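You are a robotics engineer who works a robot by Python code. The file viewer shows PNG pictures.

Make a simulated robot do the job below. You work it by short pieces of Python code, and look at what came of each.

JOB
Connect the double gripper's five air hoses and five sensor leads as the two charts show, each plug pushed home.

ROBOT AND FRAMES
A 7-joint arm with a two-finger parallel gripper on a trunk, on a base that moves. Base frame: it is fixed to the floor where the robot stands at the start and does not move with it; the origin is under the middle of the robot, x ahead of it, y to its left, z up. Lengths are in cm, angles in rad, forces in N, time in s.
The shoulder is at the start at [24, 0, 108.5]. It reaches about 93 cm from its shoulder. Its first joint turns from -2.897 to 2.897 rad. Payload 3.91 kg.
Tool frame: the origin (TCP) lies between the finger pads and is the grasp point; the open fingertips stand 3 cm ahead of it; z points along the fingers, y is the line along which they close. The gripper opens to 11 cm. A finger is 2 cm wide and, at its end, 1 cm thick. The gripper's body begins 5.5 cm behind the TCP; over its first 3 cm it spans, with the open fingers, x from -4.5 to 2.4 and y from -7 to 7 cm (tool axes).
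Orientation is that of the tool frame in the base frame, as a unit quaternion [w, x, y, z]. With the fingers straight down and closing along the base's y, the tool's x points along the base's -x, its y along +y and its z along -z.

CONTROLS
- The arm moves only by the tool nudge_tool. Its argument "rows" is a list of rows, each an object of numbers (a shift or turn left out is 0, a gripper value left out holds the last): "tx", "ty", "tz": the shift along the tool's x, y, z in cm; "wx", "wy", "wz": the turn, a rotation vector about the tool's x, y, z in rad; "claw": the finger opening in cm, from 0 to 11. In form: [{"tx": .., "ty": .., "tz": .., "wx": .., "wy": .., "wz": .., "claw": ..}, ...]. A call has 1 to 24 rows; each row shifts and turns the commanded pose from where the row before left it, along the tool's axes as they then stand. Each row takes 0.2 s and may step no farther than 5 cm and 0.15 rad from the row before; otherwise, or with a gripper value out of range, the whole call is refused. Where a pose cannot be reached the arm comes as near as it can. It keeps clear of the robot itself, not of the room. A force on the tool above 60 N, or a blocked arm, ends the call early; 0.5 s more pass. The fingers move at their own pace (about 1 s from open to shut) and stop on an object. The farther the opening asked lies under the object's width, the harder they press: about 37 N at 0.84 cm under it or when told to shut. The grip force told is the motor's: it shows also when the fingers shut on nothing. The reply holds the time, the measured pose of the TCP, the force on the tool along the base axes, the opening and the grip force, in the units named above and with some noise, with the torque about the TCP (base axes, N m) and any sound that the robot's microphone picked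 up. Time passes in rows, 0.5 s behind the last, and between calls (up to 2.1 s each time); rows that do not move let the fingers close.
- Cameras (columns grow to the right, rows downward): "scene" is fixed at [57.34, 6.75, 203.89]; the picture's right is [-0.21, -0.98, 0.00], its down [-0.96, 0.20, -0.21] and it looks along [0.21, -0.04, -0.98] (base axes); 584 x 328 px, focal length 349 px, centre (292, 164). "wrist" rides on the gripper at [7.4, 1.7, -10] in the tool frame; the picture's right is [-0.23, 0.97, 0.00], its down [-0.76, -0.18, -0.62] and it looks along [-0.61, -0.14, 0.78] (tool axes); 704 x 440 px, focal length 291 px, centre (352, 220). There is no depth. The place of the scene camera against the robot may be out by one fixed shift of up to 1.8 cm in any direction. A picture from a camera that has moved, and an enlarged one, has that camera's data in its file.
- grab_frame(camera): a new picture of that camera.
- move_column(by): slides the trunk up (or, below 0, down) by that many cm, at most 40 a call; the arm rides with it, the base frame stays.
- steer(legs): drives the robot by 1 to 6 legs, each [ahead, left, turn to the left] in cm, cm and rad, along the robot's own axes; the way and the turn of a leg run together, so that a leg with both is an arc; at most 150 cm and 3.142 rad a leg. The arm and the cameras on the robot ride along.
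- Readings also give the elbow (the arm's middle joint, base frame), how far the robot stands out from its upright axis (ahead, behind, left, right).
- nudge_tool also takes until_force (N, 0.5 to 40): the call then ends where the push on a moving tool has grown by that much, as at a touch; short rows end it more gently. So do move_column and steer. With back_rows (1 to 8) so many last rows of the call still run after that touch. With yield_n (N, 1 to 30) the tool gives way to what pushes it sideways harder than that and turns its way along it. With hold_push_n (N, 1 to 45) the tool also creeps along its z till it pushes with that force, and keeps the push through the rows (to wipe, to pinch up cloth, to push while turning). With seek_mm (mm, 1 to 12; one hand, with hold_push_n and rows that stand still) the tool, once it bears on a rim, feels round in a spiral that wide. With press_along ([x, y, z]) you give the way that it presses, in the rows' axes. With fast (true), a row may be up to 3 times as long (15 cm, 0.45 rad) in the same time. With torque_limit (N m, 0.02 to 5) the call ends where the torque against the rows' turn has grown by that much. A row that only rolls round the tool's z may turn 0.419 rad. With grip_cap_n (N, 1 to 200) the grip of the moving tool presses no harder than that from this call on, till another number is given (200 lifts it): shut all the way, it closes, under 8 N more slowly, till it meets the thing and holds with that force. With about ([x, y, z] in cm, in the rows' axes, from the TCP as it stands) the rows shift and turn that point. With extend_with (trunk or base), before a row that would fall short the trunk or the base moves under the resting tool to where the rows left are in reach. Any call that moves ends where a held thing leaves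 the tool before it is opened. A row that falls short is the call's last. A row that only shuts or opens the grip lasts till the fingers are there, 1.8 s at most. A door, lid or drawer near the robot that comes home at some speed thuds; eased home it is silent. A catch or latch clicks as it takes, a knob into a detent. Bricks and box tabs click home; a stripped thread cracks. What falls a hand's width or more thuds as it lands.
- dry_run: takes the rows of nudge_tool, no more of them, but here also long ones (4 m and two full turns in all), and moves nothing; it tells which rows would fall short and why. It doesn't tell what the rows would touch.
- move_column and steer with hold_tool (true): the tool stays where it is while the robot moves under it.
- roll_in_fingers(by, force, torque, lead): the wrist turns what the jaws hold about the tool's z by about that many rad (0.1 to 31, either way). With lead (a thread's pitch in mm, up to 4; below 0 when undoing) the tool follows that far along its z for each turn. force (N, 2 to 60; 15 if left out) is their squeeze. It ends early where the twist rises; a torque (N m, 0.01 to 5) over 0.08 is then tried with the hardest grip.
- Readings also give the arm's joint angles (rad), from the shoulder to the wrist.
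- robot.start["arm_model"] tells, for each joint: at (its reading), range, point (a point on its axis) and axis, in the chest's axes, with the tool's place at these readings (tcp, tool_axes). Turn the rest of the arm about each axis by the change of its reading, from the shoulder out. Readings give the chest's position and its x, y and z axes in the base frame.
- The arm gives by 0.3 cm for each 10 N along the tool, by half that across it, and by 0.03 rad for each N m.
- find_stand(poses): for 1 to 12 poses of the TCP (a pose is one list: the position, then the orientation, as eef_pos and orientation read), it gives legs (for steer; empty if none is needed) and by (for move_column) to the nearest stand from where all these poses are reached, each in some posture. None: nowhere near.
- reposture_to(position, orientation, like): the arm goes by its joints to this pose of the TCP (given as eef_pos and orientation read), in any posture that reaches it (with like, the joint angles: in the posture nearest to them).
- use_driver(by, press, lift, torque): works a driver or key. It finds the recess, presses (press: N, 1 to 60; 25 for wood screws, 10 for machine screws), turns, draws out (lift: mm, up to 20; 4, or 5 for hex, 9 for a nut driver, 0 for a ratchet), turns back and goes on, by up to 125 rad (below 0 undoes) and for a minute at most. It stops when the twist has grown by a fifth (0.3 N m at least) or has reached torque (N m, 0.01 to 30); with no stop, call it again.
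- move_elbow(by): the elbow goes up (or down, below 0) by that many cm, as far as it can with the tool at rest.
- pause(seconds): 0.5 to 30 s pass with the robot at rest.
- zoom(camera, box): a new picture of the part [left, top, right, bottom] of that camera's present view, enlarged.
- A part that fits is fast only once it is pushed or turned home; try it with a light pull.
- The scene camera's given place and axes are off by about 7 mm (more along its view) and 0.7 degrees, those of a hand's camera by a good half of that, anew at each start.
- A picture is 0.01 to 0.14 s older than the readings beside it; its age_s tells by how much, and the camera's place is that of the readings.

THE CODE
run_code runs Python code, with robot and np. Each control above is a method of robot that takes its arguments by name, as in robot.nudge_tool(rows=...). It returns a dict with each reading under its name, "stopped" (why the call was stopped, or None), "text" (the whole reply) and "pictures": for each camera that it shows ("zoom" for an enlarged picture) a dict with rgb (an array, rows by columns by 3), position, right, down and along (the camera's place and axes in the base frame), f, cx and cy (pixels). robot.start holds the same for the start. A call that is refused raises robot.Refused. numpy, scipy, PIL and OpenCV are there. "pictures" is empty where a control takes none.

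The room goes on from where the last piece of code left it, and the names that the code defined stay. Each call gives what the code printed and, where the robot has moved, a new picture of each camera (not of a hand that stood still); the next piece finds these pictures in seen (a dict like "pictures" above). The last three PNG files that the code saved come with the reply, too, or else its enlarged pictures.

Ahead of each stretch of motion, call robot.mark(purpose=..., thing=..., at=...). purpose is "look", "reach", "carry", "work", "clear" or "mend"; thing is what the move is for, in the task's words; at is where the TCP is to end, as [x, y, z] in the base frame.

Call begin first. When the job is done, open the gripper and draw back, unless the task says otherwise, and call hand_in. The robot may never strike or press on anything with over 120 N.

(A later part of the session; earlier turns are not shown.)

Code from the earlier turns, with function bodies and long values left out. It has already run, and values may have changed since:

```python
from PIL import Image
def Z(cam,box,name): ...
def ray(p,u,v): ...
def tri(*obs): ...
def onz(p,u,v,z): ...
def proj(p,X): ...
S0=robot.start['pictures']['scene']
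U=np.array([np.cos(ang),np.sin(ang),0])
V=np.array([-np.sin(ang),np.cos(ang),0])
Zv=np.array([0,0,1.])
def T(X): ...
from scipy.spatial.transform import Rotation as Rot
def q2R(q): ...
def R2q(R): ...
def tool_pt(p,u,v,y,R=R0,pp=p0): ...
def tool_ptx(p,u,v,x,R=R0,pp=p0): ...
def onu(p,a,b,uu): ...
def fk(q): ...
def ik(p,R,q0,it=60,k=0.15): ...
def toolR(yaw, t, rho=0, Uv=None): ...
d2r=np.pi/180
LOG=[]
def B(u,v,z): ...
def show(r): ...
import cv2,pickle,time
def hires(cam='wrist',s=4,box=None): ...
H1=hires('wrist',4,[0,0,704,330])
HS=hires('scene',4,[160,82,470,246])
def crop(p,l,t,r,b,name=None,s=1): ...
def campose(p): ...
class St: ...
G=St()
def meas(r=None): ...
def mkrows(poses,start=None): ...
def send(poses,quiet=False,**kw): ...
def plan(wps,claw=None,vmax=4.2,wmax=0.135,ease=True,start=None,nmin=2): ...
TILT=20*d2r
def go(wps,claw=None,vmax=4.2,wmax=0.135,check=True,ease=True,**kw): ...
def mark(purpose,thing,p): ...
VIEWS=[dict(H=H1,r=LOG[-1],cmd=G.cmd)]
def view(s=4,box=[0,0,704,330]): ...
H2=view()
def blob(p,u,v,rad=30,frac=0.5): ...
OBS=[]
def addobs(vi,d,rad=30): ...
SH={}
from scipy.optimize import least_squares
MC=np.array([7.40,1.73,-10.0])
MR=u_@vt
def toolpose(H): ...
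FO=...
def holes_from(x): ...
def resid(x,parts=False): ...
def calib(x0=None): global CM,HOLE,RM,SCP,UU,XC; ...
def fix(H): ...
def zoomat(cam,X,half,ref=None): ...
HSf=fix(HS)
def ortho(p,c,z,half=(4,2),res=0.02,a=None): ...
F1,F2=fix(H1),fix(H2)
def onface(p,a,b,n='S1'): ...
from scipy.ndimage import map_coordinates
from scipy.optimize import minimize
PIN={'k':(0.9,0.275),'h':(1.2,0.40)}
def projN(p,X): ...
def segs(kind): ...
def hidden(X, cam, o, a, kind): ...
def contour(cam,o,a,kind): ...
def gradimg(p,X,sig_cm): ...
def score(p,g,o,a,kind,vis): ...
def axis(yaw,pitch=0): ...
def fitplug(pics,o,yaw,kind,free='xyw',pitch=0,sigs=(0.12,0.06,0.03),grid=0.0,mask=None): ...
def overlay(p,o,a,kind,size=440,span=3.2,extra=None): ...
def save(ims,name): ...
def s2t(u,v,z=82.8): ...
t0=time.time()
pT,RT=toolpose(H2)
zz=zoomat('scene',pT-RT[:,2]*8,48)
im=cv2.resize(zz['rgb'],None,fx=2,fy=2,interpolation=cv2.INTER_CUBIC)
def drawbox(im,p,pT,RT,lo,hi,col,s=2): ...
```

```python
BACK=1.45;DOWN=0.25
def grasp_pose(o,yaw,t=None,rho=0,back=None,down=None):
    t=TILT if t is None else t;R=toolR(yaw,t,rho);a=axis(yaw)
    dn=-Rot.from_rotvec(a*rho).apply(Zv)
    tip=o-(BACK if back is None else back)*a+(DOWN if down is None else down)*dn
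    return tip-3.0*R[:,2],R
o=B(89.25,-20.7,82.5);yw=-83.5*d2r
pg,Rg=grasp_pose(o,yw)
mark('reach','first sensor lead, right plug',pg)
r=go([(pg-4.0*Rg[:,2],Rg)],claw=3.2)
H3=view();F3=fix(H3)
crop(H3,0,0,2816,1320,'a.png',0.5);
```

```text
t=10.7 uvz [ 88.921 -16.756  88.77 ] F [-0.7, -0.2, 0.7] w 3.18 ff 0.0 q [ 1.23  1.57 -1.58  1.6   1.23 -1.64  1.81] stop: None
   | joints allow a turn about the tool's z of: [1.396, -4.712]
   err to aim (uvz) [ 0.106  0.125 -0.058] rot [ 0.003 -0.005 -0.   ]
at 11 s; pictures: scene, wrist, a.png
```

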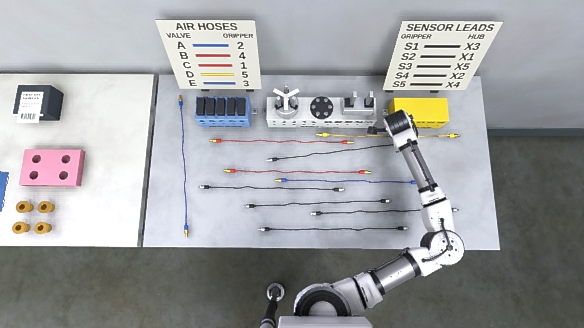

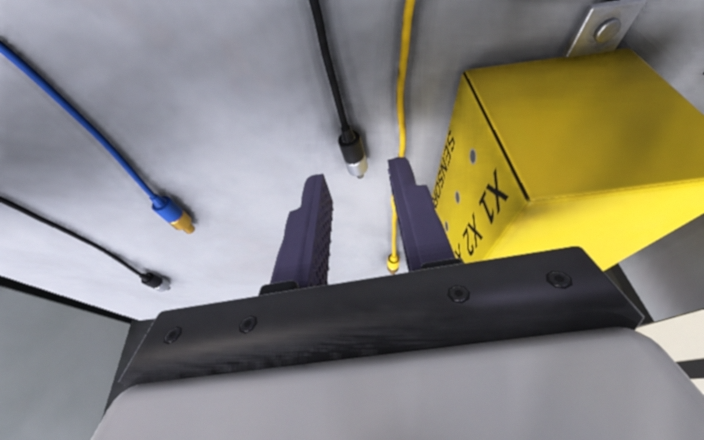

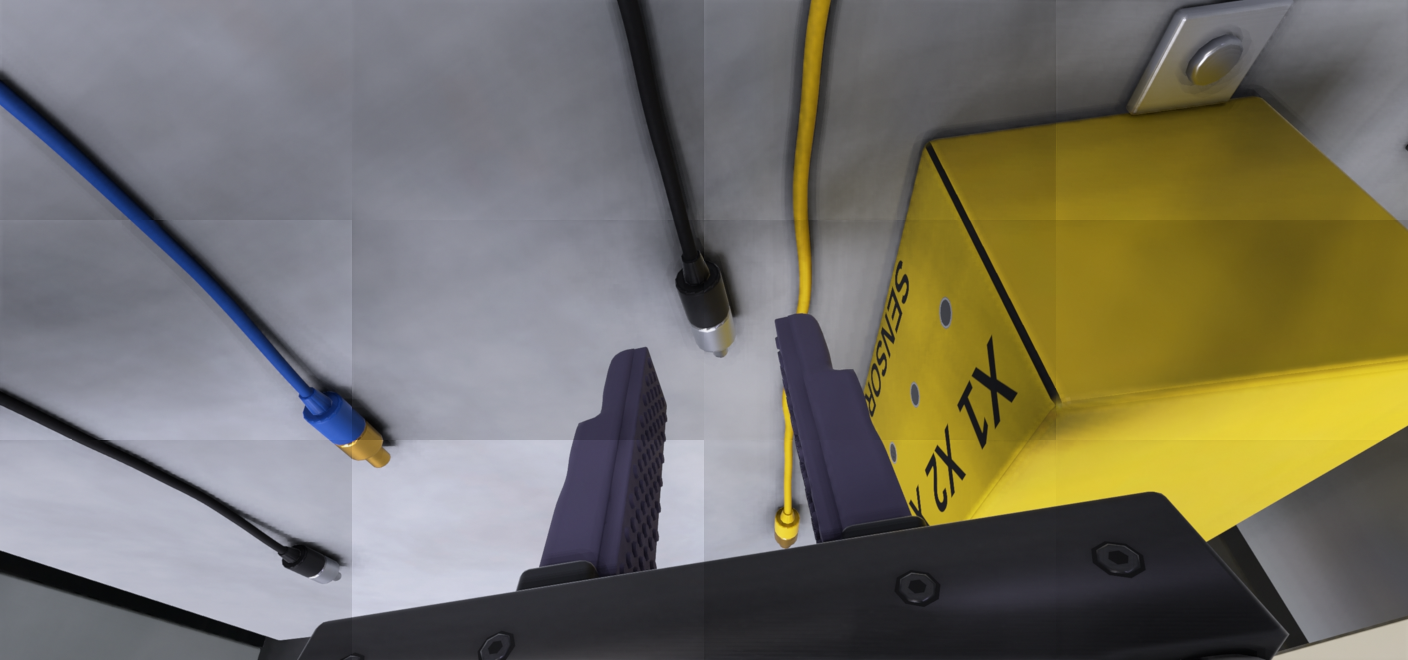

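```python
def blobY(p,u,v,rad=50):
    im=p['rgb'][v-rad:v+rad,u-rad:u+rad].astype(float);s=(im[...,0]+im[...,1])/2-im[...,2];s=cv2.GaussianBlur(s,(0,0),1)
    m=(s<np.median(s)*0.45).astype(np.uint8);n,lab,stats,cen=cv2.connectedComponentsWithStats(m)
    i=lab[rad,rad];return cen[i]+[u-rad+0.5,v-rad+0.5],stats[i,4]
for n,(u,v) in {'X1':(1891,626),'X2':(1829,789),'X3':(1787,904)}.items():
    o_=blobY(H3,u,v,40 if n!='X3' else 24);print(n,o_,proj(F3,HOLE[n]))
    if n!='X3': OBS.append((2,n,o_[0]))
A_=np.hstack([crop(H3,1160,670,1400,850,None,3)['rgb'],crop(H3,1510,600,1750,780,None,3)['rgb']]);Image.fromarray(cv2.convertScaleAbs(A_,alpha=1.5)).save('a.png')
PL0=dict(k1R=(88.84,-21.83,-83.5,'k',[0,1,2]),r2R=(78.23,-7.17,-91,'h',[0,1]),r1R=(89.26,-1.5,-90.5,'h',[0,1]),blR=(74.48,-25.5,-91,'h',[0,1,2]),yL=(92.05,7.31,90,'h',[0,1]),blL=(75.27,22.16,90,'h',[0]),k1L=(82.83,25.45,97,'k',[0]),k2R=(71.95,2.07,-90,'k',[0]),k3R=(67.99,-14.19,-88,'k',[0]),k4R=(64.85,-37.53,-90,'k',[2]),yR=(91.63,-40.36,-90,'h',[0]))
POBS=[];PSC={};ims=[]
FV=[F1,F2,F3]
t0=time.time()
for n,(u,v,yw,kind,vs) in PL0.items():
    o=s2t(u,v,82.5)+1.2*axis(yw*d2r)
    o,y_,_,sc=fitplug([HSf],o,yw*d2r,kind,grid=0.3);c=o-1.2*axis(y_);uv=proj(HSf,c);PSC[n]=(np.array([(uv[0]-HS['cx'])/HS['f'],(uv[1]-HS['cy'])/HS['f']]),c)
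    for vi in vs:
        o2,y2,_,sc=fitplug([FV[vi]],o,y_,kind,'xyw',grid=0.45,sigs=(0.1,0.05,0.025));POBS.append((vi,n,proj(FV[vi],o2-1.2*axis(y2))))
        print(n,vi,T(o),round(y_/d2r,1),T(o2),round(y2/d2r,1),round(sc,2));ims.append(overlay(FV[vi],o2,axis(y2),kind,260))
while len(ims)%6: ims.append(np.zeros_like(ims[0]))
Image.fromarray(np.vstack([np.hstack(ims[i:i+6]) for i in range(0,len(ims),6)])).save('b.png');print(time.time()-t0)
```

```text
X1 (array([1891.319,  625.53 ]), np.int32(1288)) [1907.064  637.846]
X2 (array([1829.854,  789.188]), np.int32(740)) [1843.4    799.137]
X3 (array([1786.505,  905.571]), np.int32(411)) [1798.138  913.809]
k1R 0 [ 89.287 -20.662  82.5  ] -82.7 [ 89.218 -20.679  82.5  ] -83.4 0.5
k1R 1 [ 89.287 -20.662  82.5  ] -82.7 [ 89.436 -20.789  82.5  ] -82.3 0.53
k1R 2 [ 89.287 -20.662  82.5  ] -82.7 [ 89.06  -20.476  82.5  ] -82.9 0.58
r2R 0 [78.587 -6.151 82.5  ] -91.3 [78.579 -6.181 82.5  ] -90.8 0.55
r2R 1 [78.587 -6.151 82.5  ] -91.3 [78.68  -6.208 82.5  ] -90.7 0.53
r1R 0 [89.636 -0.478 82.5  ] -91.1 [89.599 -0.497 82.5  ] -90.6 0.49
r1R 1 [89.636 -0.478 82.5  ] -91.1 [89.752 -0.513 82.5  ] -90.4 0.55
blR 0 [ 74.849 -24.272  82.5  ] -91.1 [ 74.816 -24.388  82.5  ] -91.1 0.56
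blR 1 [ 74.849 -24.272  82.5  ] -91.1 [ 74.909 -24.49   82.5  ] -91.2 0.52
blR 2 [ 74.849 -24.272  82.5  ] -91.1 [ 74.687 -24.138  82.5  ] -90.9 0.66
yL 0 [92.543 10.719 82.5  ] 90.1 [92.523 10.796 82.5  ] 89.4 0.46
yL 1 [92.543 10.719 82.5  ] 90.1 [92.65  10.753 82.5  ] 89.8 0.65
blL 0 [75.745 25.675 82.5  ] 89.2 [75.729 25.721 82.5  ] 88.8 0.61
k1L 0 [83.157 28.956 82.5  ] 95.7 [83.069 28.987 82.5  ] 96.8 0.53
k2R 0 [72.867  2.927 82.5  ] -93.0 [72.305  3.076 82.5  ] -91.0 0.46
k3R 0 [ 68.521 -13.089  82.5  ] -85.0 [ 68.361 -13.168  82.5  ] -87.8 0.46
k4R 2 [ 65.218 -36.294  82.5  ] -88.8 [ 65.126 -36.118  82.5  ] -87.5 0.55
yR 0 [ 92.031 -39.185  82.5  ] -90.8 [ 91.991 -39.275  82.5  ] -90.9 0.49
16.605412006378174
at 11 s; pictures: a.png, b.png
```

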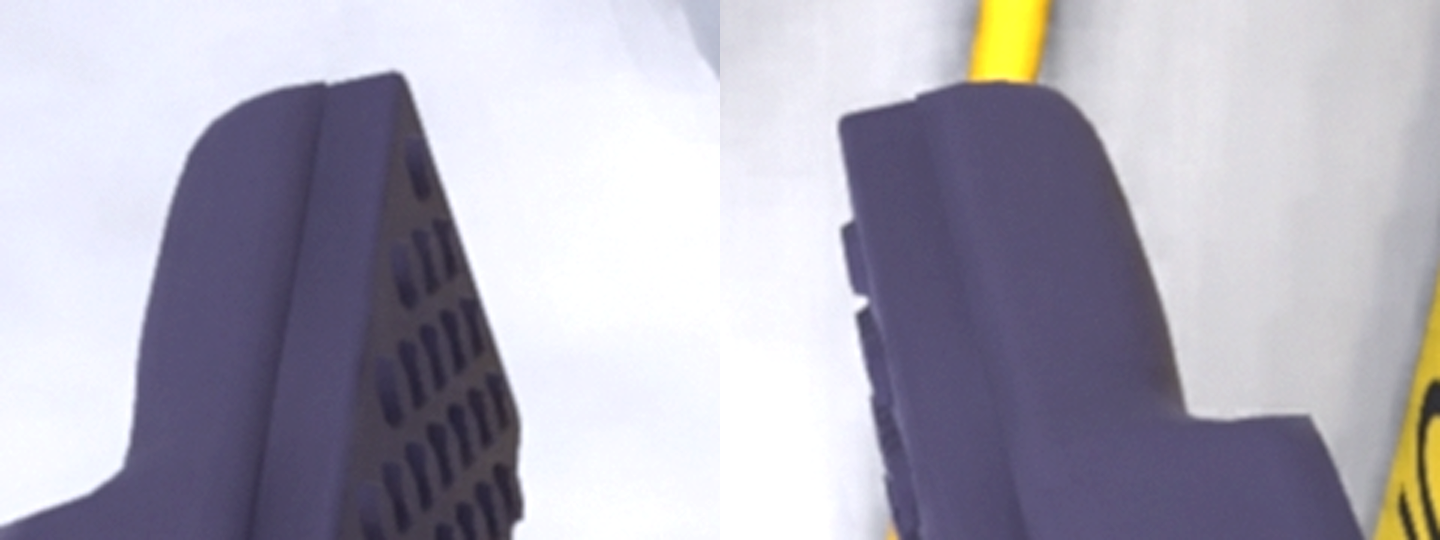

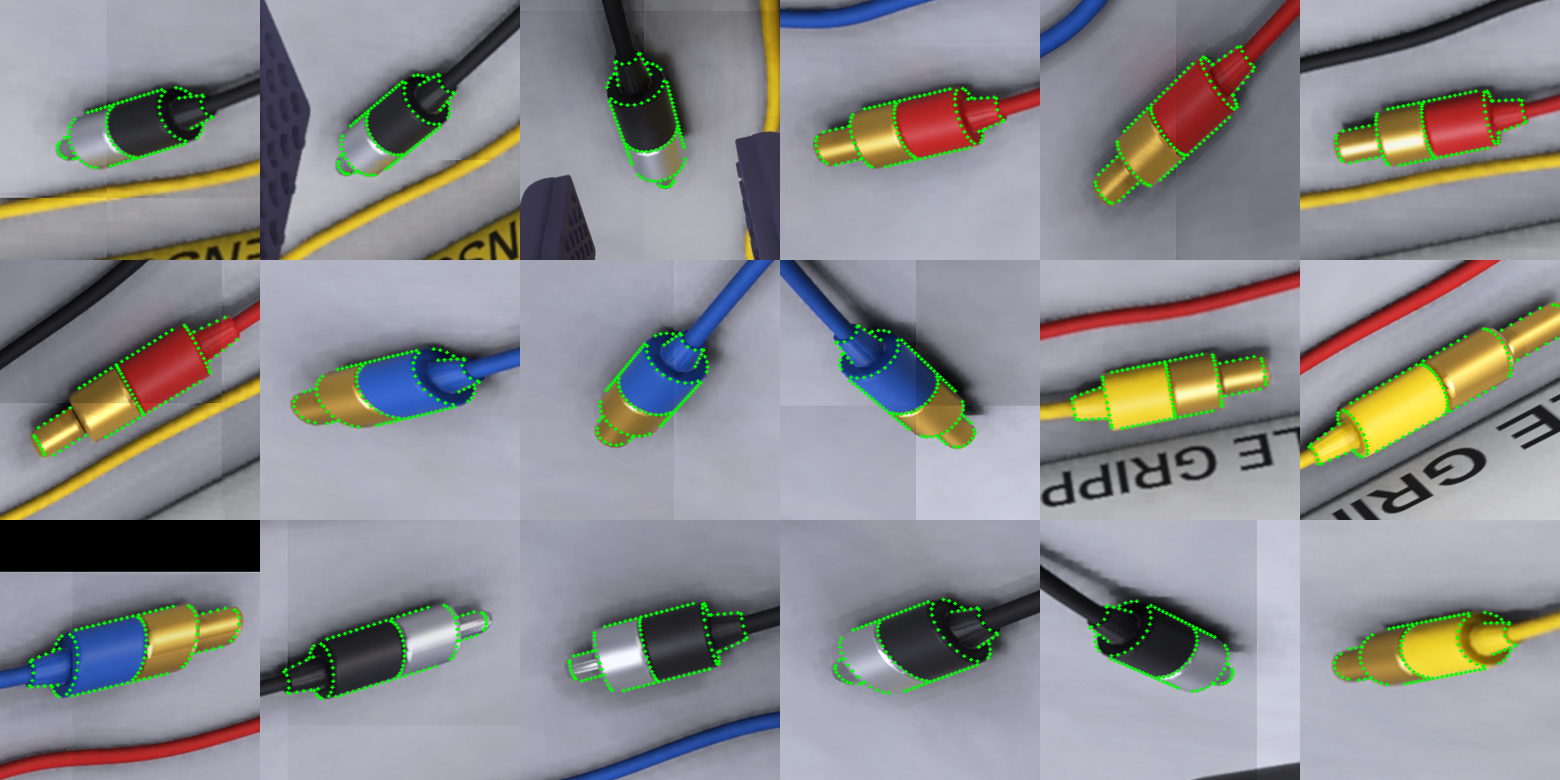

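```python
FO+=[(3.2,-1,'n',(1160+404/3,670+69/3)),(3.2,-1,'f',(1160+522/3,670+425/3)),(3.2,1,'n',(1510+117/3,600+117/3)),(3.2,-1,'k',(1160+327/3,670+81/3)),(3.2,1,'k',(1510+196/3,600+96/3))]
PN=[n for n in PSC if n not in('k2R','k3R')];POBS=[o_ for o_ in POBS if o_[1] in PN]
SIGP=np.array([0.08]*3+[0.002]*3)
def resid(x,parts=False):
    dc=x[0:3];dR=Rot.from_rotvec(x[3:6]).as_matrix();fs=x[6];xn,zt,e,xk,zk,k=x[7:13];hs,Uv=holes_from(x[13:27]);sc=x[27:33]
    zp=x[33];pxy=x[34:34+2*len(PN)].reshape(-1,2);pv=x[34+2*len(PN):].reshape(-1,6)
    pts=dict(hs);pts.update({n:np.r_[pxy[i],zp] for i,n in enumerate(PN)})
    Cm=MC+dc;Rm=dR@MR;r1=[];r2=[];r3=[];r4=[]
    PV=[(v['tp'][0]+pv[i,:3],Rot.from_rotvec(pv[i,3:]).as_matrix()@v['tp'][1]) for i,v in enumerate(VIEWS)]
    for lst,out in((OBS,r1),(POBS,r4)):
      for vi,n,uv in lst:
        H=VIEWS[vi]['H'];p,R=PV[vi]
        d=Rm.T@(R.T@(pts[n]-p)-Cm);sg=0.5*H['f']/1162.7 if lst is OBS else 0.025*H['f']/d[2]+0.3
        out+=list((np.array([H['cx'],H['cy']])+fs*H['f']*d[:2]/d[2]-uv)/sg)
    for w,s,kind,uv in FO:
        X={'n':(xn,s*(w/2+e),zt),'f':(-xn,s*(w/2+e),zt),'k':(xk,s*(w/2+k),zk)}[kind]
        d=Rm.T@(np.array(X)-Cm);r2+=list((np.array([1408,880])+fs*1162.7*d[:2]/d[2]-uv)/1.0)
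    c,Rc=campose(S0);c=c+sc[:3];Rc=Rot.from_rotvec(sc[3:]).as_matrix()@Rc
    for n,m in list(SH.items())+[(n,PSC[n][0]) for n in PN]:
        d=Rc.T@(pts[n]-c);r3+=list((d[:2]/d[2]-m)*2000/(1.0 if n[0]=='S' or n in PN else 0.5))
    h=x[13:27]
    oo=[hs[n]@Uv for n in ('A','1','S1','X1')]
    pr=list(dc/0.4)+list(x[3:6]/0.007)+[(fs-1)/0.001,(zt-3)/0.1,e/0.1,(h[13]-1)/0.001,(h[3]-h[6])/0.03,(h[6]-h[9])/0.02,(h[9]-h[12])/0.03,(oo[0]-oo[1])/0.2,(oo[1]-oo[2])/0.01,(oo[2]-oo[3])/0.2]+list(sc[:3]/1.5)+list(sc[3:]/0.012)
    for i,v in enumerate(VIEWS):
        pm,Rm_=meas(v['r']);pr+=list(pv[i]/SIGP)+list(np.r_[PV[i][0]-pm,Rot.from_matrix(PV[i][1]@Rm_.T).as_rotvec()]/SIGM)
    if parts: return r1,r2,r3,r4,pr
    return np.r_[r1,r2,r3,r4,pr]
SIGM=np.array([0.08]*3+[0.002]*3)
def calib():
    global XC,HOLE,UU,CM,RM,SCP,ZP
    for v_ in VIEWS: v_['tp']=toolpose(v_['H'])
    x0=np.r_[XC[:33],82.5,np.array([PSC[n][1][:2] for n in PN]).ravel(),np.zeros(6*len(VIEWS))]
    s=least_squares(resid,x0,x_scale='jac');XC=s.x;sd=np.sqrt(np.diag(np.linalg.inv(s.jac.T@s.jac)))
    print('rms',[round(float(np.sqrt(np.mean(np.square(a)))),2) for a in resid(XC,True)])
    print('mount',XC[:3],'+-',sd[:3],'rot',XC[3:6],'+-',sd[3:6],'f',XC[6]);print('finger',XC[7:13]);print('holes',XC[13:27],'\n +-',sd[13:27]);print('scene',XC[27:33]);print('plug z',XC[33],sd[33])
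    pv=XC[34+2*len(PN):].reshape(-1,6)
    for i,v in enumerate(VIEWS):
        p=v['tp'][0]+pv[i,:3];R=Rot.from_rotvec(pv[i,3:]).as_matrix()@v['tp'][1];pm,Rm_=meas(v['r']);v['fit']=(p,R)
        print(i,'-cam',T(pv[i,:3]),pv[i,3:]*1e3,'-read',T(p-pm),Rot.from_matrix(R@Rm_.T).as_rotvec()*1e3,'-cmd',T(p-v['cmd'][0]),Rot.from_matrix(R@v['cmd'][1].T).as_rotvec()*1e3)
    HOLE,UU=holes_from(XC[13:27]);CM=MC+XC[:3];RM=Rot.from_rotvec(XC[3:6]).as_matrix()@MR;ZP=XC[33]
    c,Rc=campose(S0);SCP=(c+XC[27:30],Rot.from_rotvec(XC[30:33]).as_matrix()@Rc)
calib()
```

```text
rms [0.18, 0.43, 0.29, 0.29, 0.6]
mount [ 0.586 -0.351 -0.345] +- [0.031 0.026 0.09 ] rot [-0.007 -0.004 -0.   ] +- [0.001 0.002 0.001] f 1.0000425239681678
finger [0.96  3.032 0.072 0.986 3.014 0.412]
holes [ -0.011  95.658  51.951  85.855  95.374  26.949  85.853  95.158   7.941  85.852  94.865 -17.055  85.858   1.   ] 
 +- [0.002 0.113 0.078 0.102 0.078 0.055 0.098 0.057 0.049 0.097 0.049 0.057 0.097 0.001]
scene [ 1.097  1.57   0.383  0.005  0.002 -0.003]
plug z 82.54410964654308 0.09438884708934947
0 -cam [ 0.003 -0.016 -0.009] [ 0.717 -0.881 -0.396] -read [ 0.061 -0.012 -0.05 ] [-0.384 -0.767  0.051] -cmd [ 0.022 -0.018 -0.   ] [3.33  0.258 0.854]
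1 -cam [-0.125  0.095 -0.024] [ 2.095  0.842 -0.951] -read [ 0.041 -0.011 -0.014] [ 0.835 -0.564  1.676] -cmd [ 0.02   0.091 -0.134] [ 4.183  0.361 -1.365]
2 -cam [0.038 0.012 0.121] [ 0.115 -0.571 -0.037] -read [-0.021 -0.073 -0.026] [-0.978  2.107  0.522] -cmd [ 0.085  0.052 -0.084] [ 0.539 -3.284  0.136]
at 11 s; pictures: none, as the robot has not moved
```

```python
def fixp(H,pose):
    o=dict(H);p,R=pose;Rc=R@RM;o.update(position=p+R@CM,right=Rc[:,0],down=Rc[:,1],along=Rc[:,2]);return o
HSf=fix(HS)
F3=fixp(H3,VIEWS[2]['fit'])
o,yw,_,sc=fitplug([F3],B(89.2,-20.6,ZP),-83*d2r,'k','xyw',sigs=(0.08,0.04,0.02));print(T(o),yw/d2r,sc)
def corrected(target,actual):
    """commanded pose that brings the tool to target, given the present actual pose"""
    dp=G.cmd[0]-actual[0];dR=G.cmd[1]@actual[1].T
    return target[0]+dp,dR@target[1]
tg=corrected(grasp_pose(o,yw),VIEWS[2]['fit'])
ps=plan([tg],claw=None,vmax=1.6)
ps+=[(tg[0],tg[1],0.0)]
r=send(ps)
Hg=robot.zoom(camera='wrist',box=[292,130,424,212])['pictures']['zoom']
Image.fromarray(Hg['rgb']).save('a.png')
```

```text
[ 89.085 -20.505  82.544] -83.23218297898548 0.5373965025080348
t=12.7 uvz [ 88.615 -18.067  85.07 ] F [0.2, -0.6, 0.2] w 1.29 ff 36.9 q [ 1.24  1.52 -1.62  1.57  1.18 -1.6   1.78] stop: None
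   | joints allow a turn about the tool's z of: [1.571, -4.712]
   err to aim (uvz) [-0.093  0.031 -0.127] rot [ 0.004  0.002 -0.004]
at 13 s; pictures: scene, wrist, a.png
```

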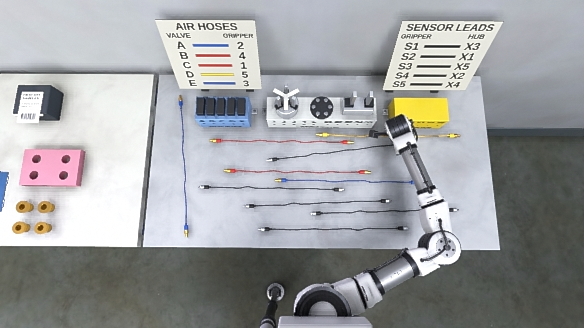

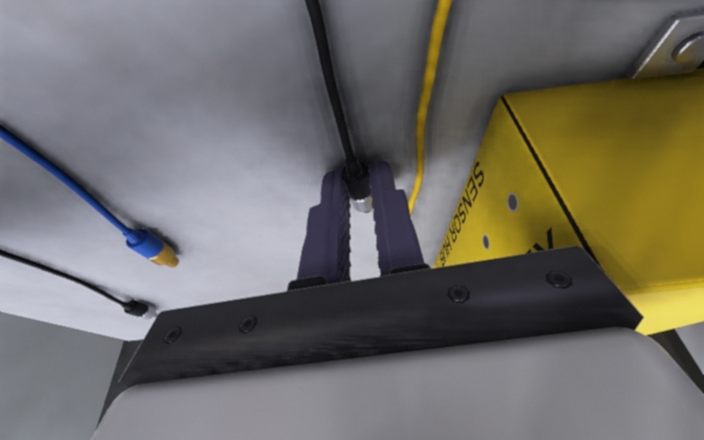

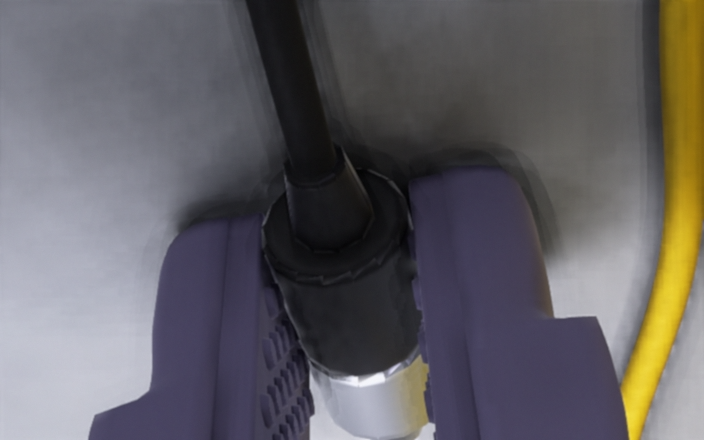

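```python
def handpic():
    return robot.zoom(camera='wrist',box=[284,142,436,237])['pictures']['zoom']
def inhand(kind,t=None,dz=0.0,free='xywp',init=None,pic=None,name='a.png'):
    """plug pose in tool axes. canonical frame: plug nominally along +u with the collar front at the origin"""
    t=TILT if t is None else t;pic=pic or handpic()
    pose=grasp_pose(np.zeros(3),0,t);P=fixp(pic,pose)
    o0,y0,p0_=(np.array([0,0,dz]),0,0) if init is None else init
    o,yw,pt,sc=fitplug([P],o0,y0,kind,free,pitch=p0_,sigs=(0.06,0.03,0.015))
    print('in hand: front (along,left,up)',T(o),'yaw %.1f pitch %.1f score %.2f'%(yw/d2r,pt/d2r,sc))
    im=overlay(P,o,axis(yw,pt),kind,660,2.4)
    if name: Image.fromarray(im).save(name)
    G.ih=(o,yw,pt);G.ihim=im
    return pose[1].T@(o-pose[0]),pose[1].T@axis(yw,pt)
Hg=handpic()
inhand('k',pic=Hg,free='xyzwp',name='b.png')
ot,at=inhand('k',pic=Hg)
pm,Rm=meas();pc,Rc_=toolpose(Hg);print('plug in world by pose',T(pm+Rm@ot),T(pc+Rc_@ot),T(Rm@at))
```

```text
in hand: front (along,left,up) [ 0.036 -0.078  0.038] yaw -0.3 pitch 0.7 score 0.34
in hand: front (along,left,up) [ 0.071 -0.033  0.037] yaw 1.1 pitch 1.5 score 0.33
plug in world by pose [ 88.859 -20.595  82.53 ] [ 88.803 -20.695  82.736] [ 0.132 -0.991  0.023]
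at 13 s; pictures: b.png, a.png
```

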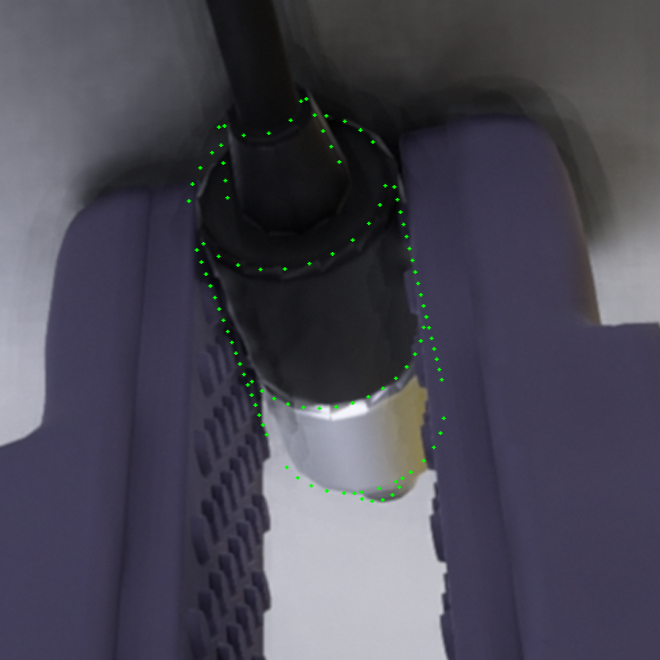

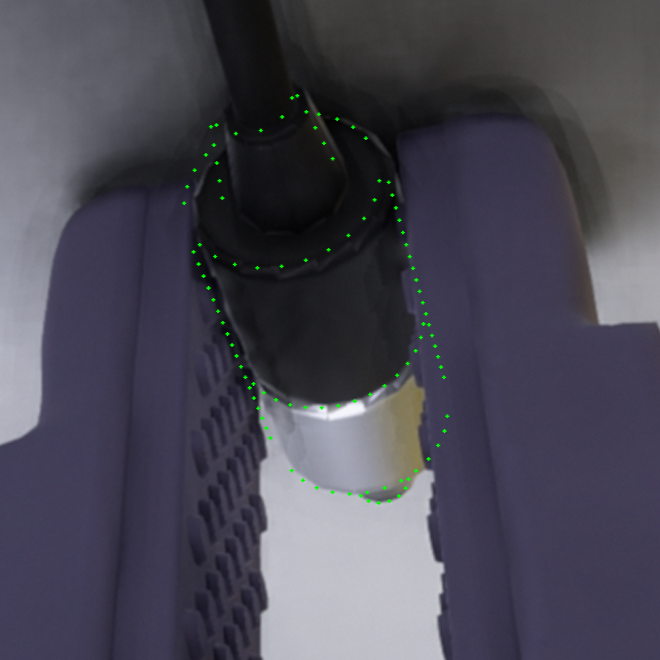

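```python
YI=float(np.arctan2(UU@V,UU@U));VV=np.cross(Zv,UU)
def plugpose(o,yaw,t=None,rho=0,back=None,down=None): return grasp_pose(o,yaw,t,rho,back,down)
def preins(name,kind,gap=0.8): return HOLE[name]-UU*(PIN[kind][0]+gap)
pre=plugpose(preins('X5','k'),YI)
mark('carry','first sensor lead, plug for X5',pre[0])
wps=[plugpose(B(88.5,-22,85.3),-80*d2r),plugpose(B(88,-32,86.3),-45*d2r),plugpose(B(90.5,-33.2,86.1),-12*d2r),pre]
r=go(wps,vmax=3.0)
H4=view();crop(H4,0,0,2816,1320,'a.png',0.5)
inhand('k',free='xp',name='b.png');
```

```text
t=15.8 uvz [ 90.531 -30.847  88.3  ] F [-0.8, -0.4, -0.2] w 1.29 ff 37.5 q [ 1.36  1.5  -1.48  1.19  1.53 -1.28 -0.18] stop: None
   | joints allow a turn about the tool's z of: [3.142, -2.793]
   err to aim (uvz) [-0.     0.162 -0.127] rot [ 0.002 -0.004  0.002]
in hand: front (along,left,up) [ 0.144  0.03  -0.   ] yaw 0.0 pitch -0.0 score 0.33
at 16 s; pictures: scene, wrist, a.png, b.png
```

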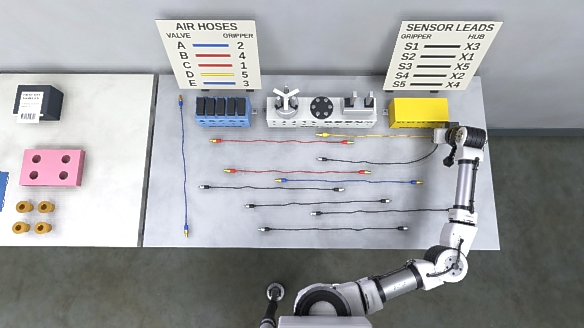

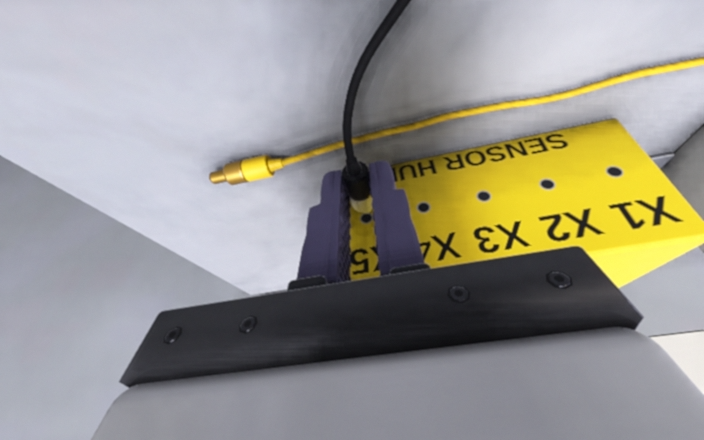

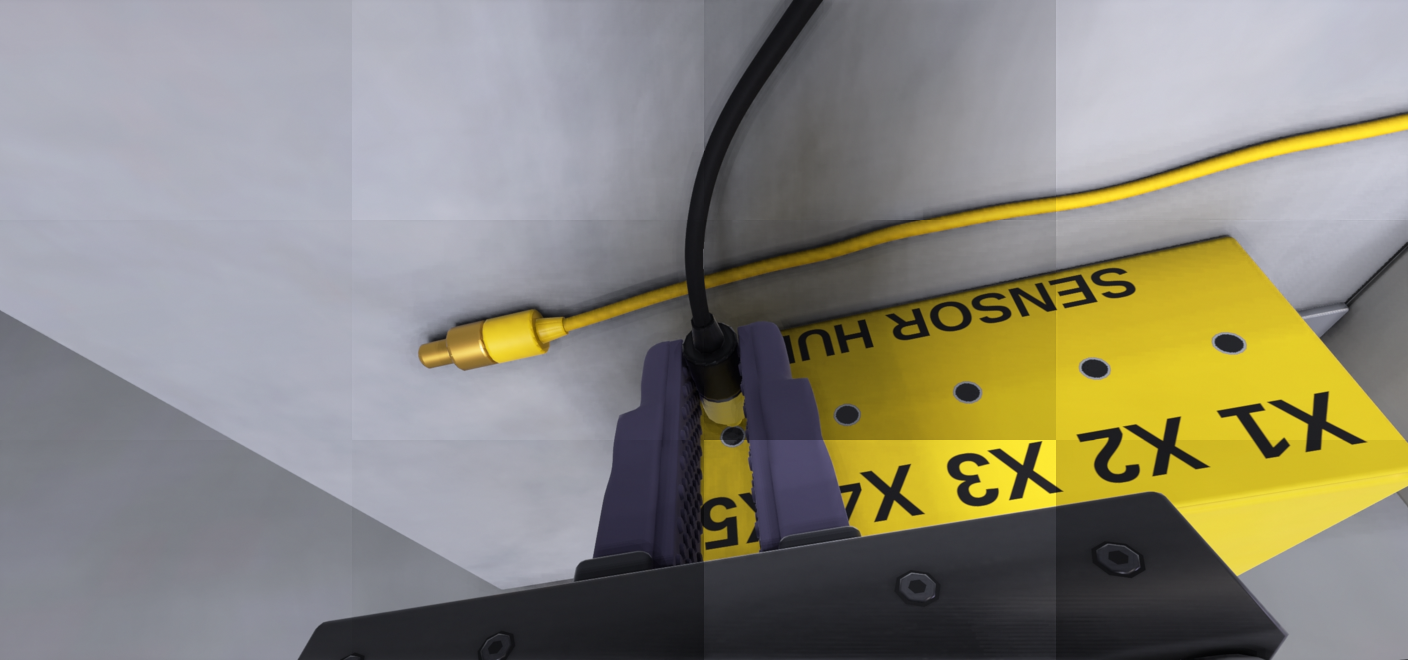

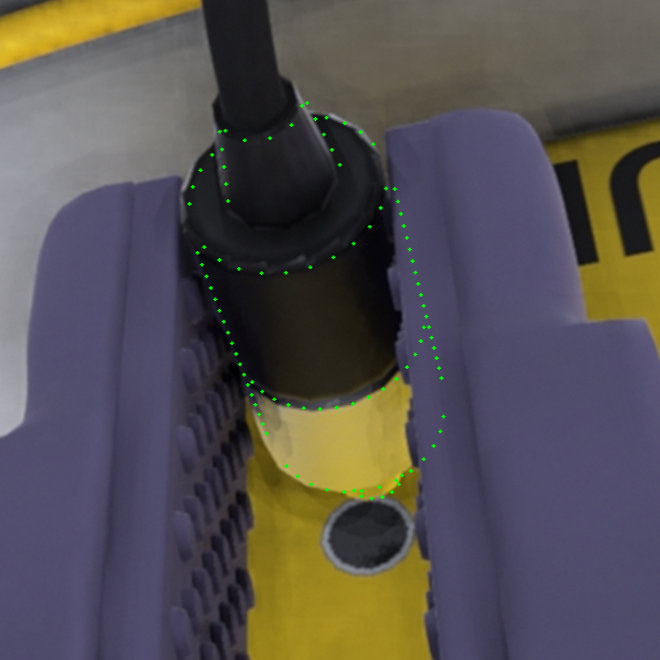

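```python
def fitplug(pics,o,yaw,kind,free='xyw',pitch=0,sigs=(0.12,0.06,0.03),grid=0.0,mask=None):
    x=np.r_[T(o-1.4*axis(yaw,pitch)),yaw,pitch];idx=[i for i,c in enumerate('xyzwp') if c in free];scl=np.array([1,1,1,0.5,0.5])
    def pose(x):
        a=axis(x[3],x[4]);return B(*x[:3])+1.4*a,a
    for si,sg in enumerate(sigs):
        gs=[gradimg(p,B(*x[:3]),sg) for p in pics];oo,aa=pose(x);vs=[]
        for p in pics:
            P=contour(p['position'],oo,aa,kind)[0];v=~hidden(P,p['position'],oo,aa,kind)
            if mask is not None: v&=~mask(p,P)
            vs.append(v)
        def f(y):
            xx=x.copy();xx[idx]+=y*scl[idx];oo,aa=pose(xx);return -sum(score(p,g,oo,aa,kind,v) for p,g,v in zip(pics,gs,vs))
        y0=np.zeros(len(idx))
        if si==0 and grid>0:
            c=[np.r_[dx,dy,np.zeros(len(idx)-2)] for dx in np.arange(-grid,grid+.01,0.15) for dy in np.arange(-grid,grid+.01,0.15)];y0=min(c,key=f)
        s=minimize(f,y0,method='Nelder-Mead',options=dict(initial_simplex=np.vstack([y0,y0+np.eye(len(idx))*sg*1.2]),xatol=0.003,fatol=1e-4))
        x[idx]+=s.x*scl[idx]
    oo,aa=pose(x);return oo,x[3],x[4],-s.fun/len(pics)
def fingermask(p,P):
    v=P@V;return (v>0.5)|((v<-0.6)&(P@U>-2.3))
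def inhand(kind,t=None,dz=0.0,free='xyp',init=None,pic=None,name='a.png',back=None,down=None):
    t=TILT if t is None else t;pic=pic or handpic()
    pose=grasp_pose(np.zeros(3),0,t,0,back,down);P=fixp(pic,pose)
    o0,y0,p0_=(np.array([0,0,dz]),0,0) if init is None else init
    o,yw,pt,sc=fitplug([P],o0,y0,kind,free,pitch=p0_,sigs=(0.06,0.03,0.015),mask=fingermask)
    print('in hand: front (along,left,up)',T(o),'yaw %.1f pitch %.1f score %.2f'%(yw/d2r,pt/d2r,sc))
    im=overlay(P,o,axis(yw,pt),kind,660,2.4)
    if name: Image.fromarray(im).save(name)
    G.ih=(o,yw,pt);G.ihim=im
    return pose[1].T@(o-pose[0]),pose[1].T@axis(yw,pt)
def avgpose(H,r=None):
    p1,R1=toolpose(H);p2,R2=meas(r);return (p1+p2)/2,Rot.from_matrix([R1,R2]).mean().as_matrix()
def holeobs(name,pose,ref):
    P=fixp(ref,pose);d=HOLE[name]-P['position'];w=d@P['along']
    if w<3: return None
    u,v=proj(P,HOLE[name])
    if not(8<u<696 and 8<v<432): return None
    l=float(np.clip(u-58.667,0,704-117.334));t=float(np.clip(v-36.667,0,440-73.334))
    z=robot.zoom(camera='wrist',box=[l,t,l+117.333,t+73.333])['pictures']['zoom'];Pz=fixp(z,pose)
    rh=0.30 if name[0] in 'SX' else 0.425
    # face-on patch round the socket
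    res=0.01;xs=np.arange(-0.8,0.8,res)+res/2
    X=HOLE[name]+xs[None,:,None]*(-VV)+xs[:,None,None]*(-Zv);uv=projN(Pz,X)-0.5
    im=cv2.remap(z['rgb'],uv[...,0].astype(np.float32),uv[...,1].astype(np.float32),cv2.INTER_CUBIC,borderMode=cv2.BORDER_REPLICATE)
    g=cv2.GaussianBlur(im.astype(np.float32).mean(2),(0,0),1.5)
    th=np.linspace(0,2*np.pi,48,endpoint=False);cs=np.stack([np.cos(th),np.sin(th)],1)
    def sc(c,r):
        a=(c+cs*(r-0.035))/res+79.5;b=(c+cs*(r+0.035))/res+79.5
        ga=map_coordinates(g,[a[:,1],a[:,0]],order=1,mode='nearest');gb=map_coordinates(g,[b[:,1],b[:,0]],order=1,mode='nearest')
        return np.tanh((gb-ga)/60).mean()
    c0=max((np.array([a,b]) for a in np.arange(-0.33,0.34,0.03) for b in np.arange(-0.33,0.34,0.03)),key=lambda c:sc(c,rh))
    # radial edge points, robust circle fit
    rr=np.arange(rh-0.12,rh+0.1,0.005);pts=[]
    for dd in cs:
        q=(c0+rr[:,None]*dd)/res+79.5;pr=map_coordinates(g,[q[:,1],q[:,0]],order=1,mode='nearest');gr=np.gradient(pr);i=int(gr.argmax())
        if gr[i]>1.5 and 0<i<len(rr)-1: pts.append(c0+rr[i]*dd)
    if len(pts)<26: return None
    pts=np.array(pts);s=least_squares(lambda y:np.linalg.norm(pts-y[:2],axis=1)-y[2],np.r_[c0,rh],loss='cauchy',f_scale=0.01)
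    inl=(np.abs(s.fun)<0.02).sum()
    if inl<26 or abs(s.x[2]-rh)>0.05: return None
    Xc=HOLE[name]-s.x[0]*VV-s.x[1]*Zv;uvz=proj(Pz,Xc)
    return np.array([(uvz[0]-z['cx'])/z['f'],(uvz[1]-z['cy'])/z['f']]),s.x,inl,im
def locate(target,nmax=5,verbose=True):
    ref=robot.grab_frame(camera='wrist')['pictures']['wrist'];p0_,R0_=avgpose(ref)
    names=sorted(HOLE,key=lambda n:np.linalg.norm(HOLE[n]-HOLE[target]))[:9];obs={}
    for n in names:
        if len(obs)>=nmax: break
        o=holeobs(n,(p0_,R0_),ref)
        if o is not None: obs[n]=o
    def pose(x): return p0_+x[:3],Rot.from_rotvec(x[3:]).as_matrix()@R0_
    def f(x):
        p,R=pose(x);r=[]
        for n,o in obs.items():
            d=RM.T@(R.T@(HOLE[n]-p)-CM);r+=list((d[:2]/d[2]-o[0])*d[2]/0.012)
        return np.r_[r,x[:3]/0.055,x[3:]/0.0015]
    s=least_squares(f,np.zeros(6),loss='soft_l1',x_scale=[1,1,1,.03,.03,.03])
    if verbose: print('sockets seen',{n:(np.round(o[1],2).tolist(),int(o[2])) for n,o in obs.items()},'\n pose shift',T(s.x[:3]),s.x[3:]*1e3,'res',np.round(s.fun[:-6],1))
    G.obs=obs;return pose(s.x)
act=locate('X5')
hp=handpic()
ot,at=inhand('k',pic=hp,name='b.png')
def tipoff(act,ot,at,name,kind):
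    tip=act[0]+act[1]@(ot+at*PIN[kind][0]);d=tip-HOLE[name];a=act[1]@at
    print('pin tip rel. socket (in,left,up)',np.array([d@UU,d@VV,d[2]]),'axis left/up deg',np.array([a@VV,a[2]])/d2r);return d
tipoff(act,ot,at,'X5','k');print('actual-cmd',T(act[0]-G.cmd[0]))
save([o[3] for o in G.obs.values()],'a.png')
```

```text
sockets seen {'X5': ([0.05, -0.05, 0.32], 48), 'X4': ([0.05, -0.05, 0.32], 48), 'X3': ([0.05, -0.05, 0.32], 48), 'X2': ([0.06, -0.05, 0.32], 48), 'X1': ([0.07, -0.05, 0.32], 48)} 
 pose shift [-0.02   0.043 -0.037] [0.053 0.121 0.323] res [ 0.3 -0.1 -0.1 -0.  -0.1 -0.1 -0.1  0.1  0.2 -0.1]
in hand: front (along,left,up) [ 0.135 -0.003  0.015] yaw 0.0 pitch 0.6 score 0.32
pin tip rel. socket (in,left,up) [-0.644  0.162 -0.056] axis left/up deg [0.125 0.952]
actual-cmd [ 0.008  0.152 -0.101]
at 16 s; pictures: b.png, a.png
```

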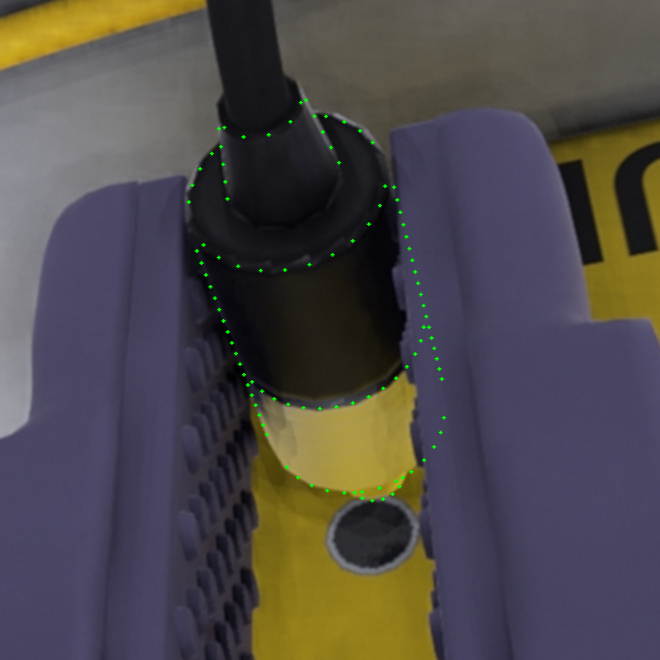

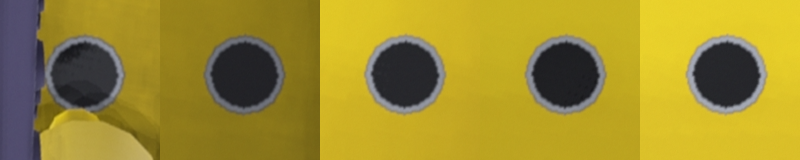

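```python
d=tipoff(act,ot,at,'X5','k')
lat=d-(d@UU)*UU;gap=-(d@UU)
c0,R_=G.cmd
G.face=c0-lat+UU*gap   # commanded TCP with the pin tip at the face
mark('work','first sensor lead, push plug into X5',G.face+UU*0.9)
ps=[(G.face-UU*0.4,R_,None),(G.face-UU*0.15,R_,None)]+[(G.face+UU*s,R_,None) for s in (0.1,0.35,0.6,0.9)]
r=send(ps,until_force=8)
print('force in,left,up',np.array([np.dot(r['ft_force'],UU),np.dot(r['ft_force'],VV),r['ft_force'][2]]),r['wrist_torque'])
act=locate('X5');ot,at=inhand('k',name='b.png');tipoff(act,ot,at,'X5','k');
```

```text
pin tip rel. socket (in,left,up) [-0.644  0.162 -0.056] axis left/up deg [0.125 0.952]
t=17.7 uvz [ 91.621 -31.026  88.5  ] F [-2.4, 1.3, -0.3] w 1.29 ff 37.7 q [ 1.31  1.5  -1.47  1.12  1.53 -1.3  -0.2 ] stop: stopped in row 6: the force on the tool changed by as much as was asked; the commanded pose now lies on the row's line, as far along as the tool got
   | joints allow a turn about the tool's z of: [3.142, -2.793] | stopped in row 6: the force on the tool changed by as much as was asked; the commanded pose now lies on the row's line, as far along as the tool got
   err to aim (uvz) [-0.451  0.163  0.016] rot [0.002 0.006 0.007]
force in,left,up [-2.626  0.746 -0.3  ] [0.06, 0.03, 0.03]
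sockets seen {'X4': ([-0.01, -0.04, 0.33], 48), 'X3': ([-0.01, -0.04, 0.33], 48), 'X2': ([-0.02, -0.03, 0.32], 48), 'X1': ([-0.02, -0.03, 0.33], 48)} 
 pose shift [ 0.011 -0.004 -0.045] [-0.001  0.059 -0.464] res [ 0.1 -0.2  0.1 -0.2 -0.1  0.  -0.1  0.2]
in hand: front (along,left,up) [ 0.134 -0.012 -0.001] yaw 0.0 pitch -0.0 score 0.31
pin tip rel. socket (in,left,up) [ 0.491 -0.006 -0.011] axis left/up deg [ 0.334 -0.343]
at 18 s; pictures: scene, wrist, b.png
```

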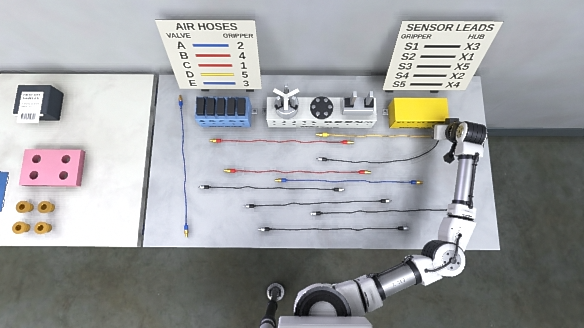

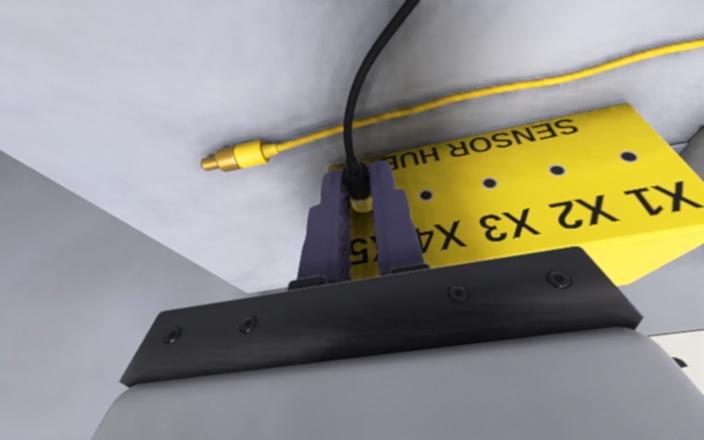

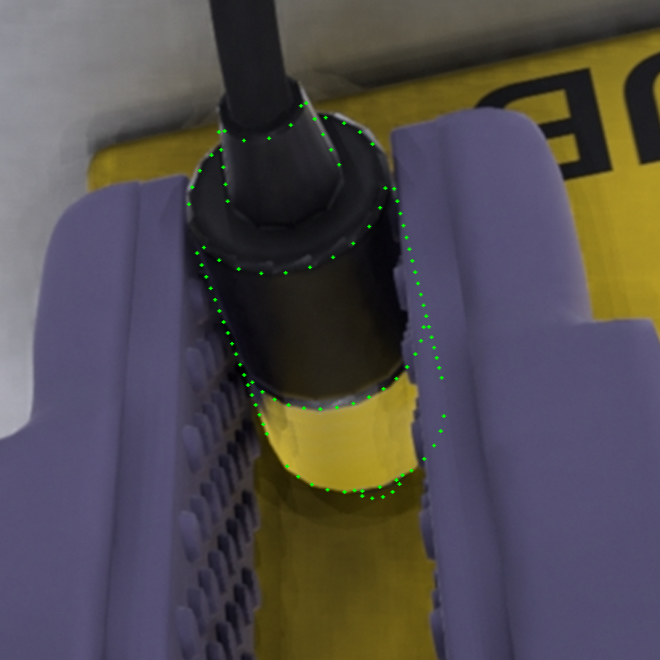

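```python
def send(poses,quiet=False,**kw):
    rows=mkrows(poses);start=G.cmd
    r=robot.nudge_tool(rows=rows,**kw);G.last=r
    if r['stopped'] and "row's line" in r['stopped']:
        import re
        k=int(re.search(r'row (\d+)',r['stopped']).group(1))-1
        a=poses[k-1][0] if k>0 else start[0];b=poses[k][0];e=b-a;e=e/(np.linalg.norm(e)+1e-9)
        G.cmd=(a+e*((meas(r)[0]-a)@e),poses[k][1])
    elif r['stopped'] or 'hold_push_n' in kw or 'yield_n' in kw: G.cmd=meas(r)
    else: G.cmd=(poses[-1][0].copy(),poses[-1][1].copy())
    LOG.append(r)
    if not quiet:
        pm,Rm=meas(r);F=np.array(r['ft_force'])
        print('t=%.1f'%r['time_s'],'uvz',T(pm),'err',T(pm-poses[-1][0]),'F(in,left,up)',np.array([F@UU,F@VV,F[2]]).round(1),'w',r['gripper_width'],'ff',r['finger_force'],'q',np.round(r['joint angles'],2),'trunk',r['trunk travel left (down, up)'])
        ex=[l for l in r['text'].split('\n') if not l.startswith(('time_s','eef_pos','orientation','ft_force','wrist_torque','gripper_width','finger_force','joint angles','elbow','trunk travel','robot x','stands out','chest ','joints allow'))]
        if ex: print('   |',' | '.join(ex))
    return r
G.cmd=(G.face+UU*0.46,R_)
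ps=[(G.face+UU*s,R_,None) for s in (0.7,0.9,1.1,1.3,1.5)]
r=send(ps,until_force=25)
act=locate('X5');ot,at=inhand('k',name='b.png');tipoff(act,ot,at,'X5','k');
```

```text
t=19.0 uvz [ 92.215 -31.176  88.59 ] err [-0.457  0.019  0.106] F(in,left,up) [-16.3   7.3   0.6] w 1.29 ff 37.1 q [ 1.28  1.5  -1.46  1.09  1.53 -1.31 -0.21] trunk [-59.7, 8.5]
   | heard: snap
sockets seen {'X4': ([0.11, -0.08, 0.32], 48), 'X3': ([0.12, -0.08, 0.32], 48), 'X2': ([0.13, -0.08, 0.32], 48), 'X1': ([0.13, -0.08, 0.32], 48)} 
 pose shift [-0.026  0.108 -0.059] [-0.035  0.113 -0.094] res [ 0.2 -0.2  0.1 -0.2 -0.   0.  -0.1  0.1]
in hand: front (along,left,up) [0.132 0.001 0.007] yaw 0.0 pitch 0.3 score 0.31
pin tip rel. socket (in,left,up) [ 0.966 -0.002  0.005] axis left/up deg [ 0.116 -0.48 ]
at 19 s; pictures: scene, wrist, b.png
```

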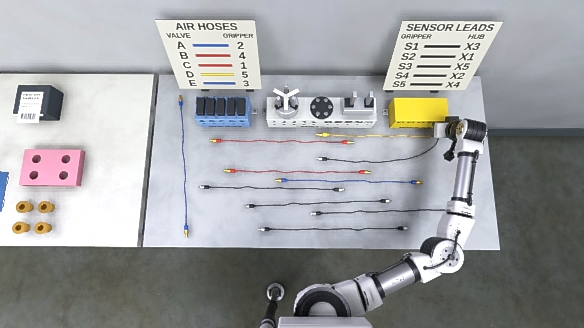

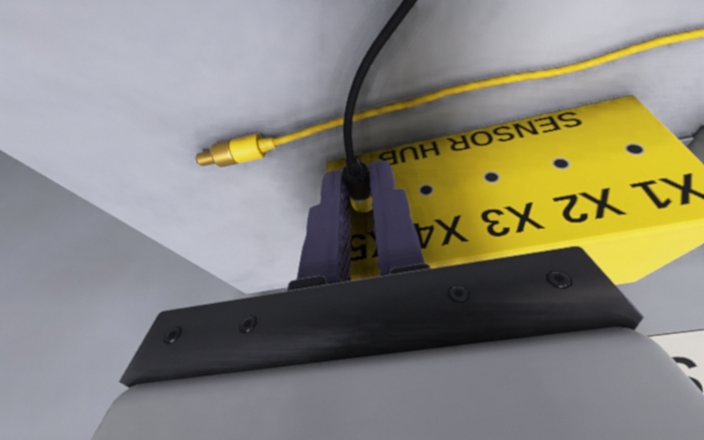

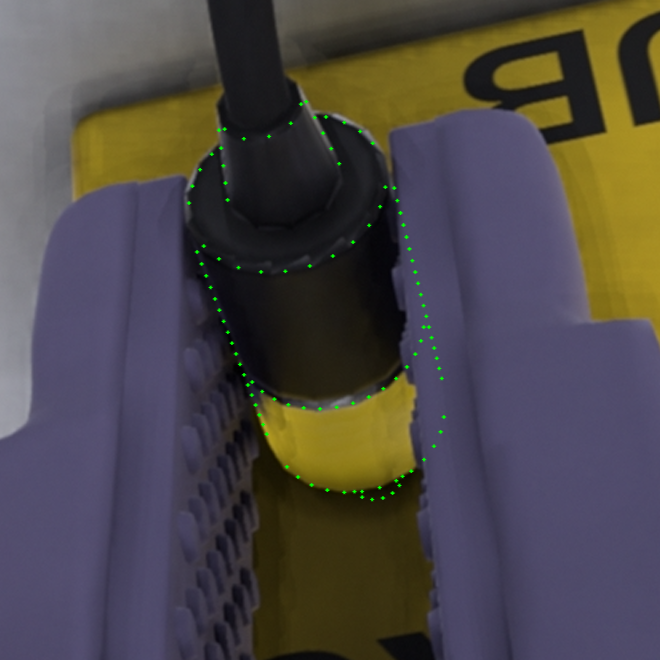

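```python
mark('work','first sensor lead in X5, light pull',G.face+UU*0.8)
ps=[(G.face+UU*s,R_,None) for s in (1.0,0.8,0.8,0.8)]
r=send(ps)
act=locate('X5',verbose=False);tipoff(act,ot,at,'X5','k')
HS2=hires('scene',4,[160,82,470,246]);Image.fromarray(HS2['rgb'][:, :1300]).save('a.png')
```

```text
t=20.0 uvz [ 92.182 -31.163  88.55 ] err [0.209 0.025 0.066] F(in,left,up) [-1.4  3.  -0.4] w 1.29 ff 37.1 q [ 1.3   1.49 -1.46  1.11  1.52 -1.29 -0.2 ] trunk [-59.7, 8.5]
   | mean force: [-0.04, 2.02, -0.58]
pin tip rel. socket (in,left,up) [ 0.97  -0.001  0.013] axis left/up deg [0.091 0.306]
at 20 s; pictures: scene, wrist, a.png
```

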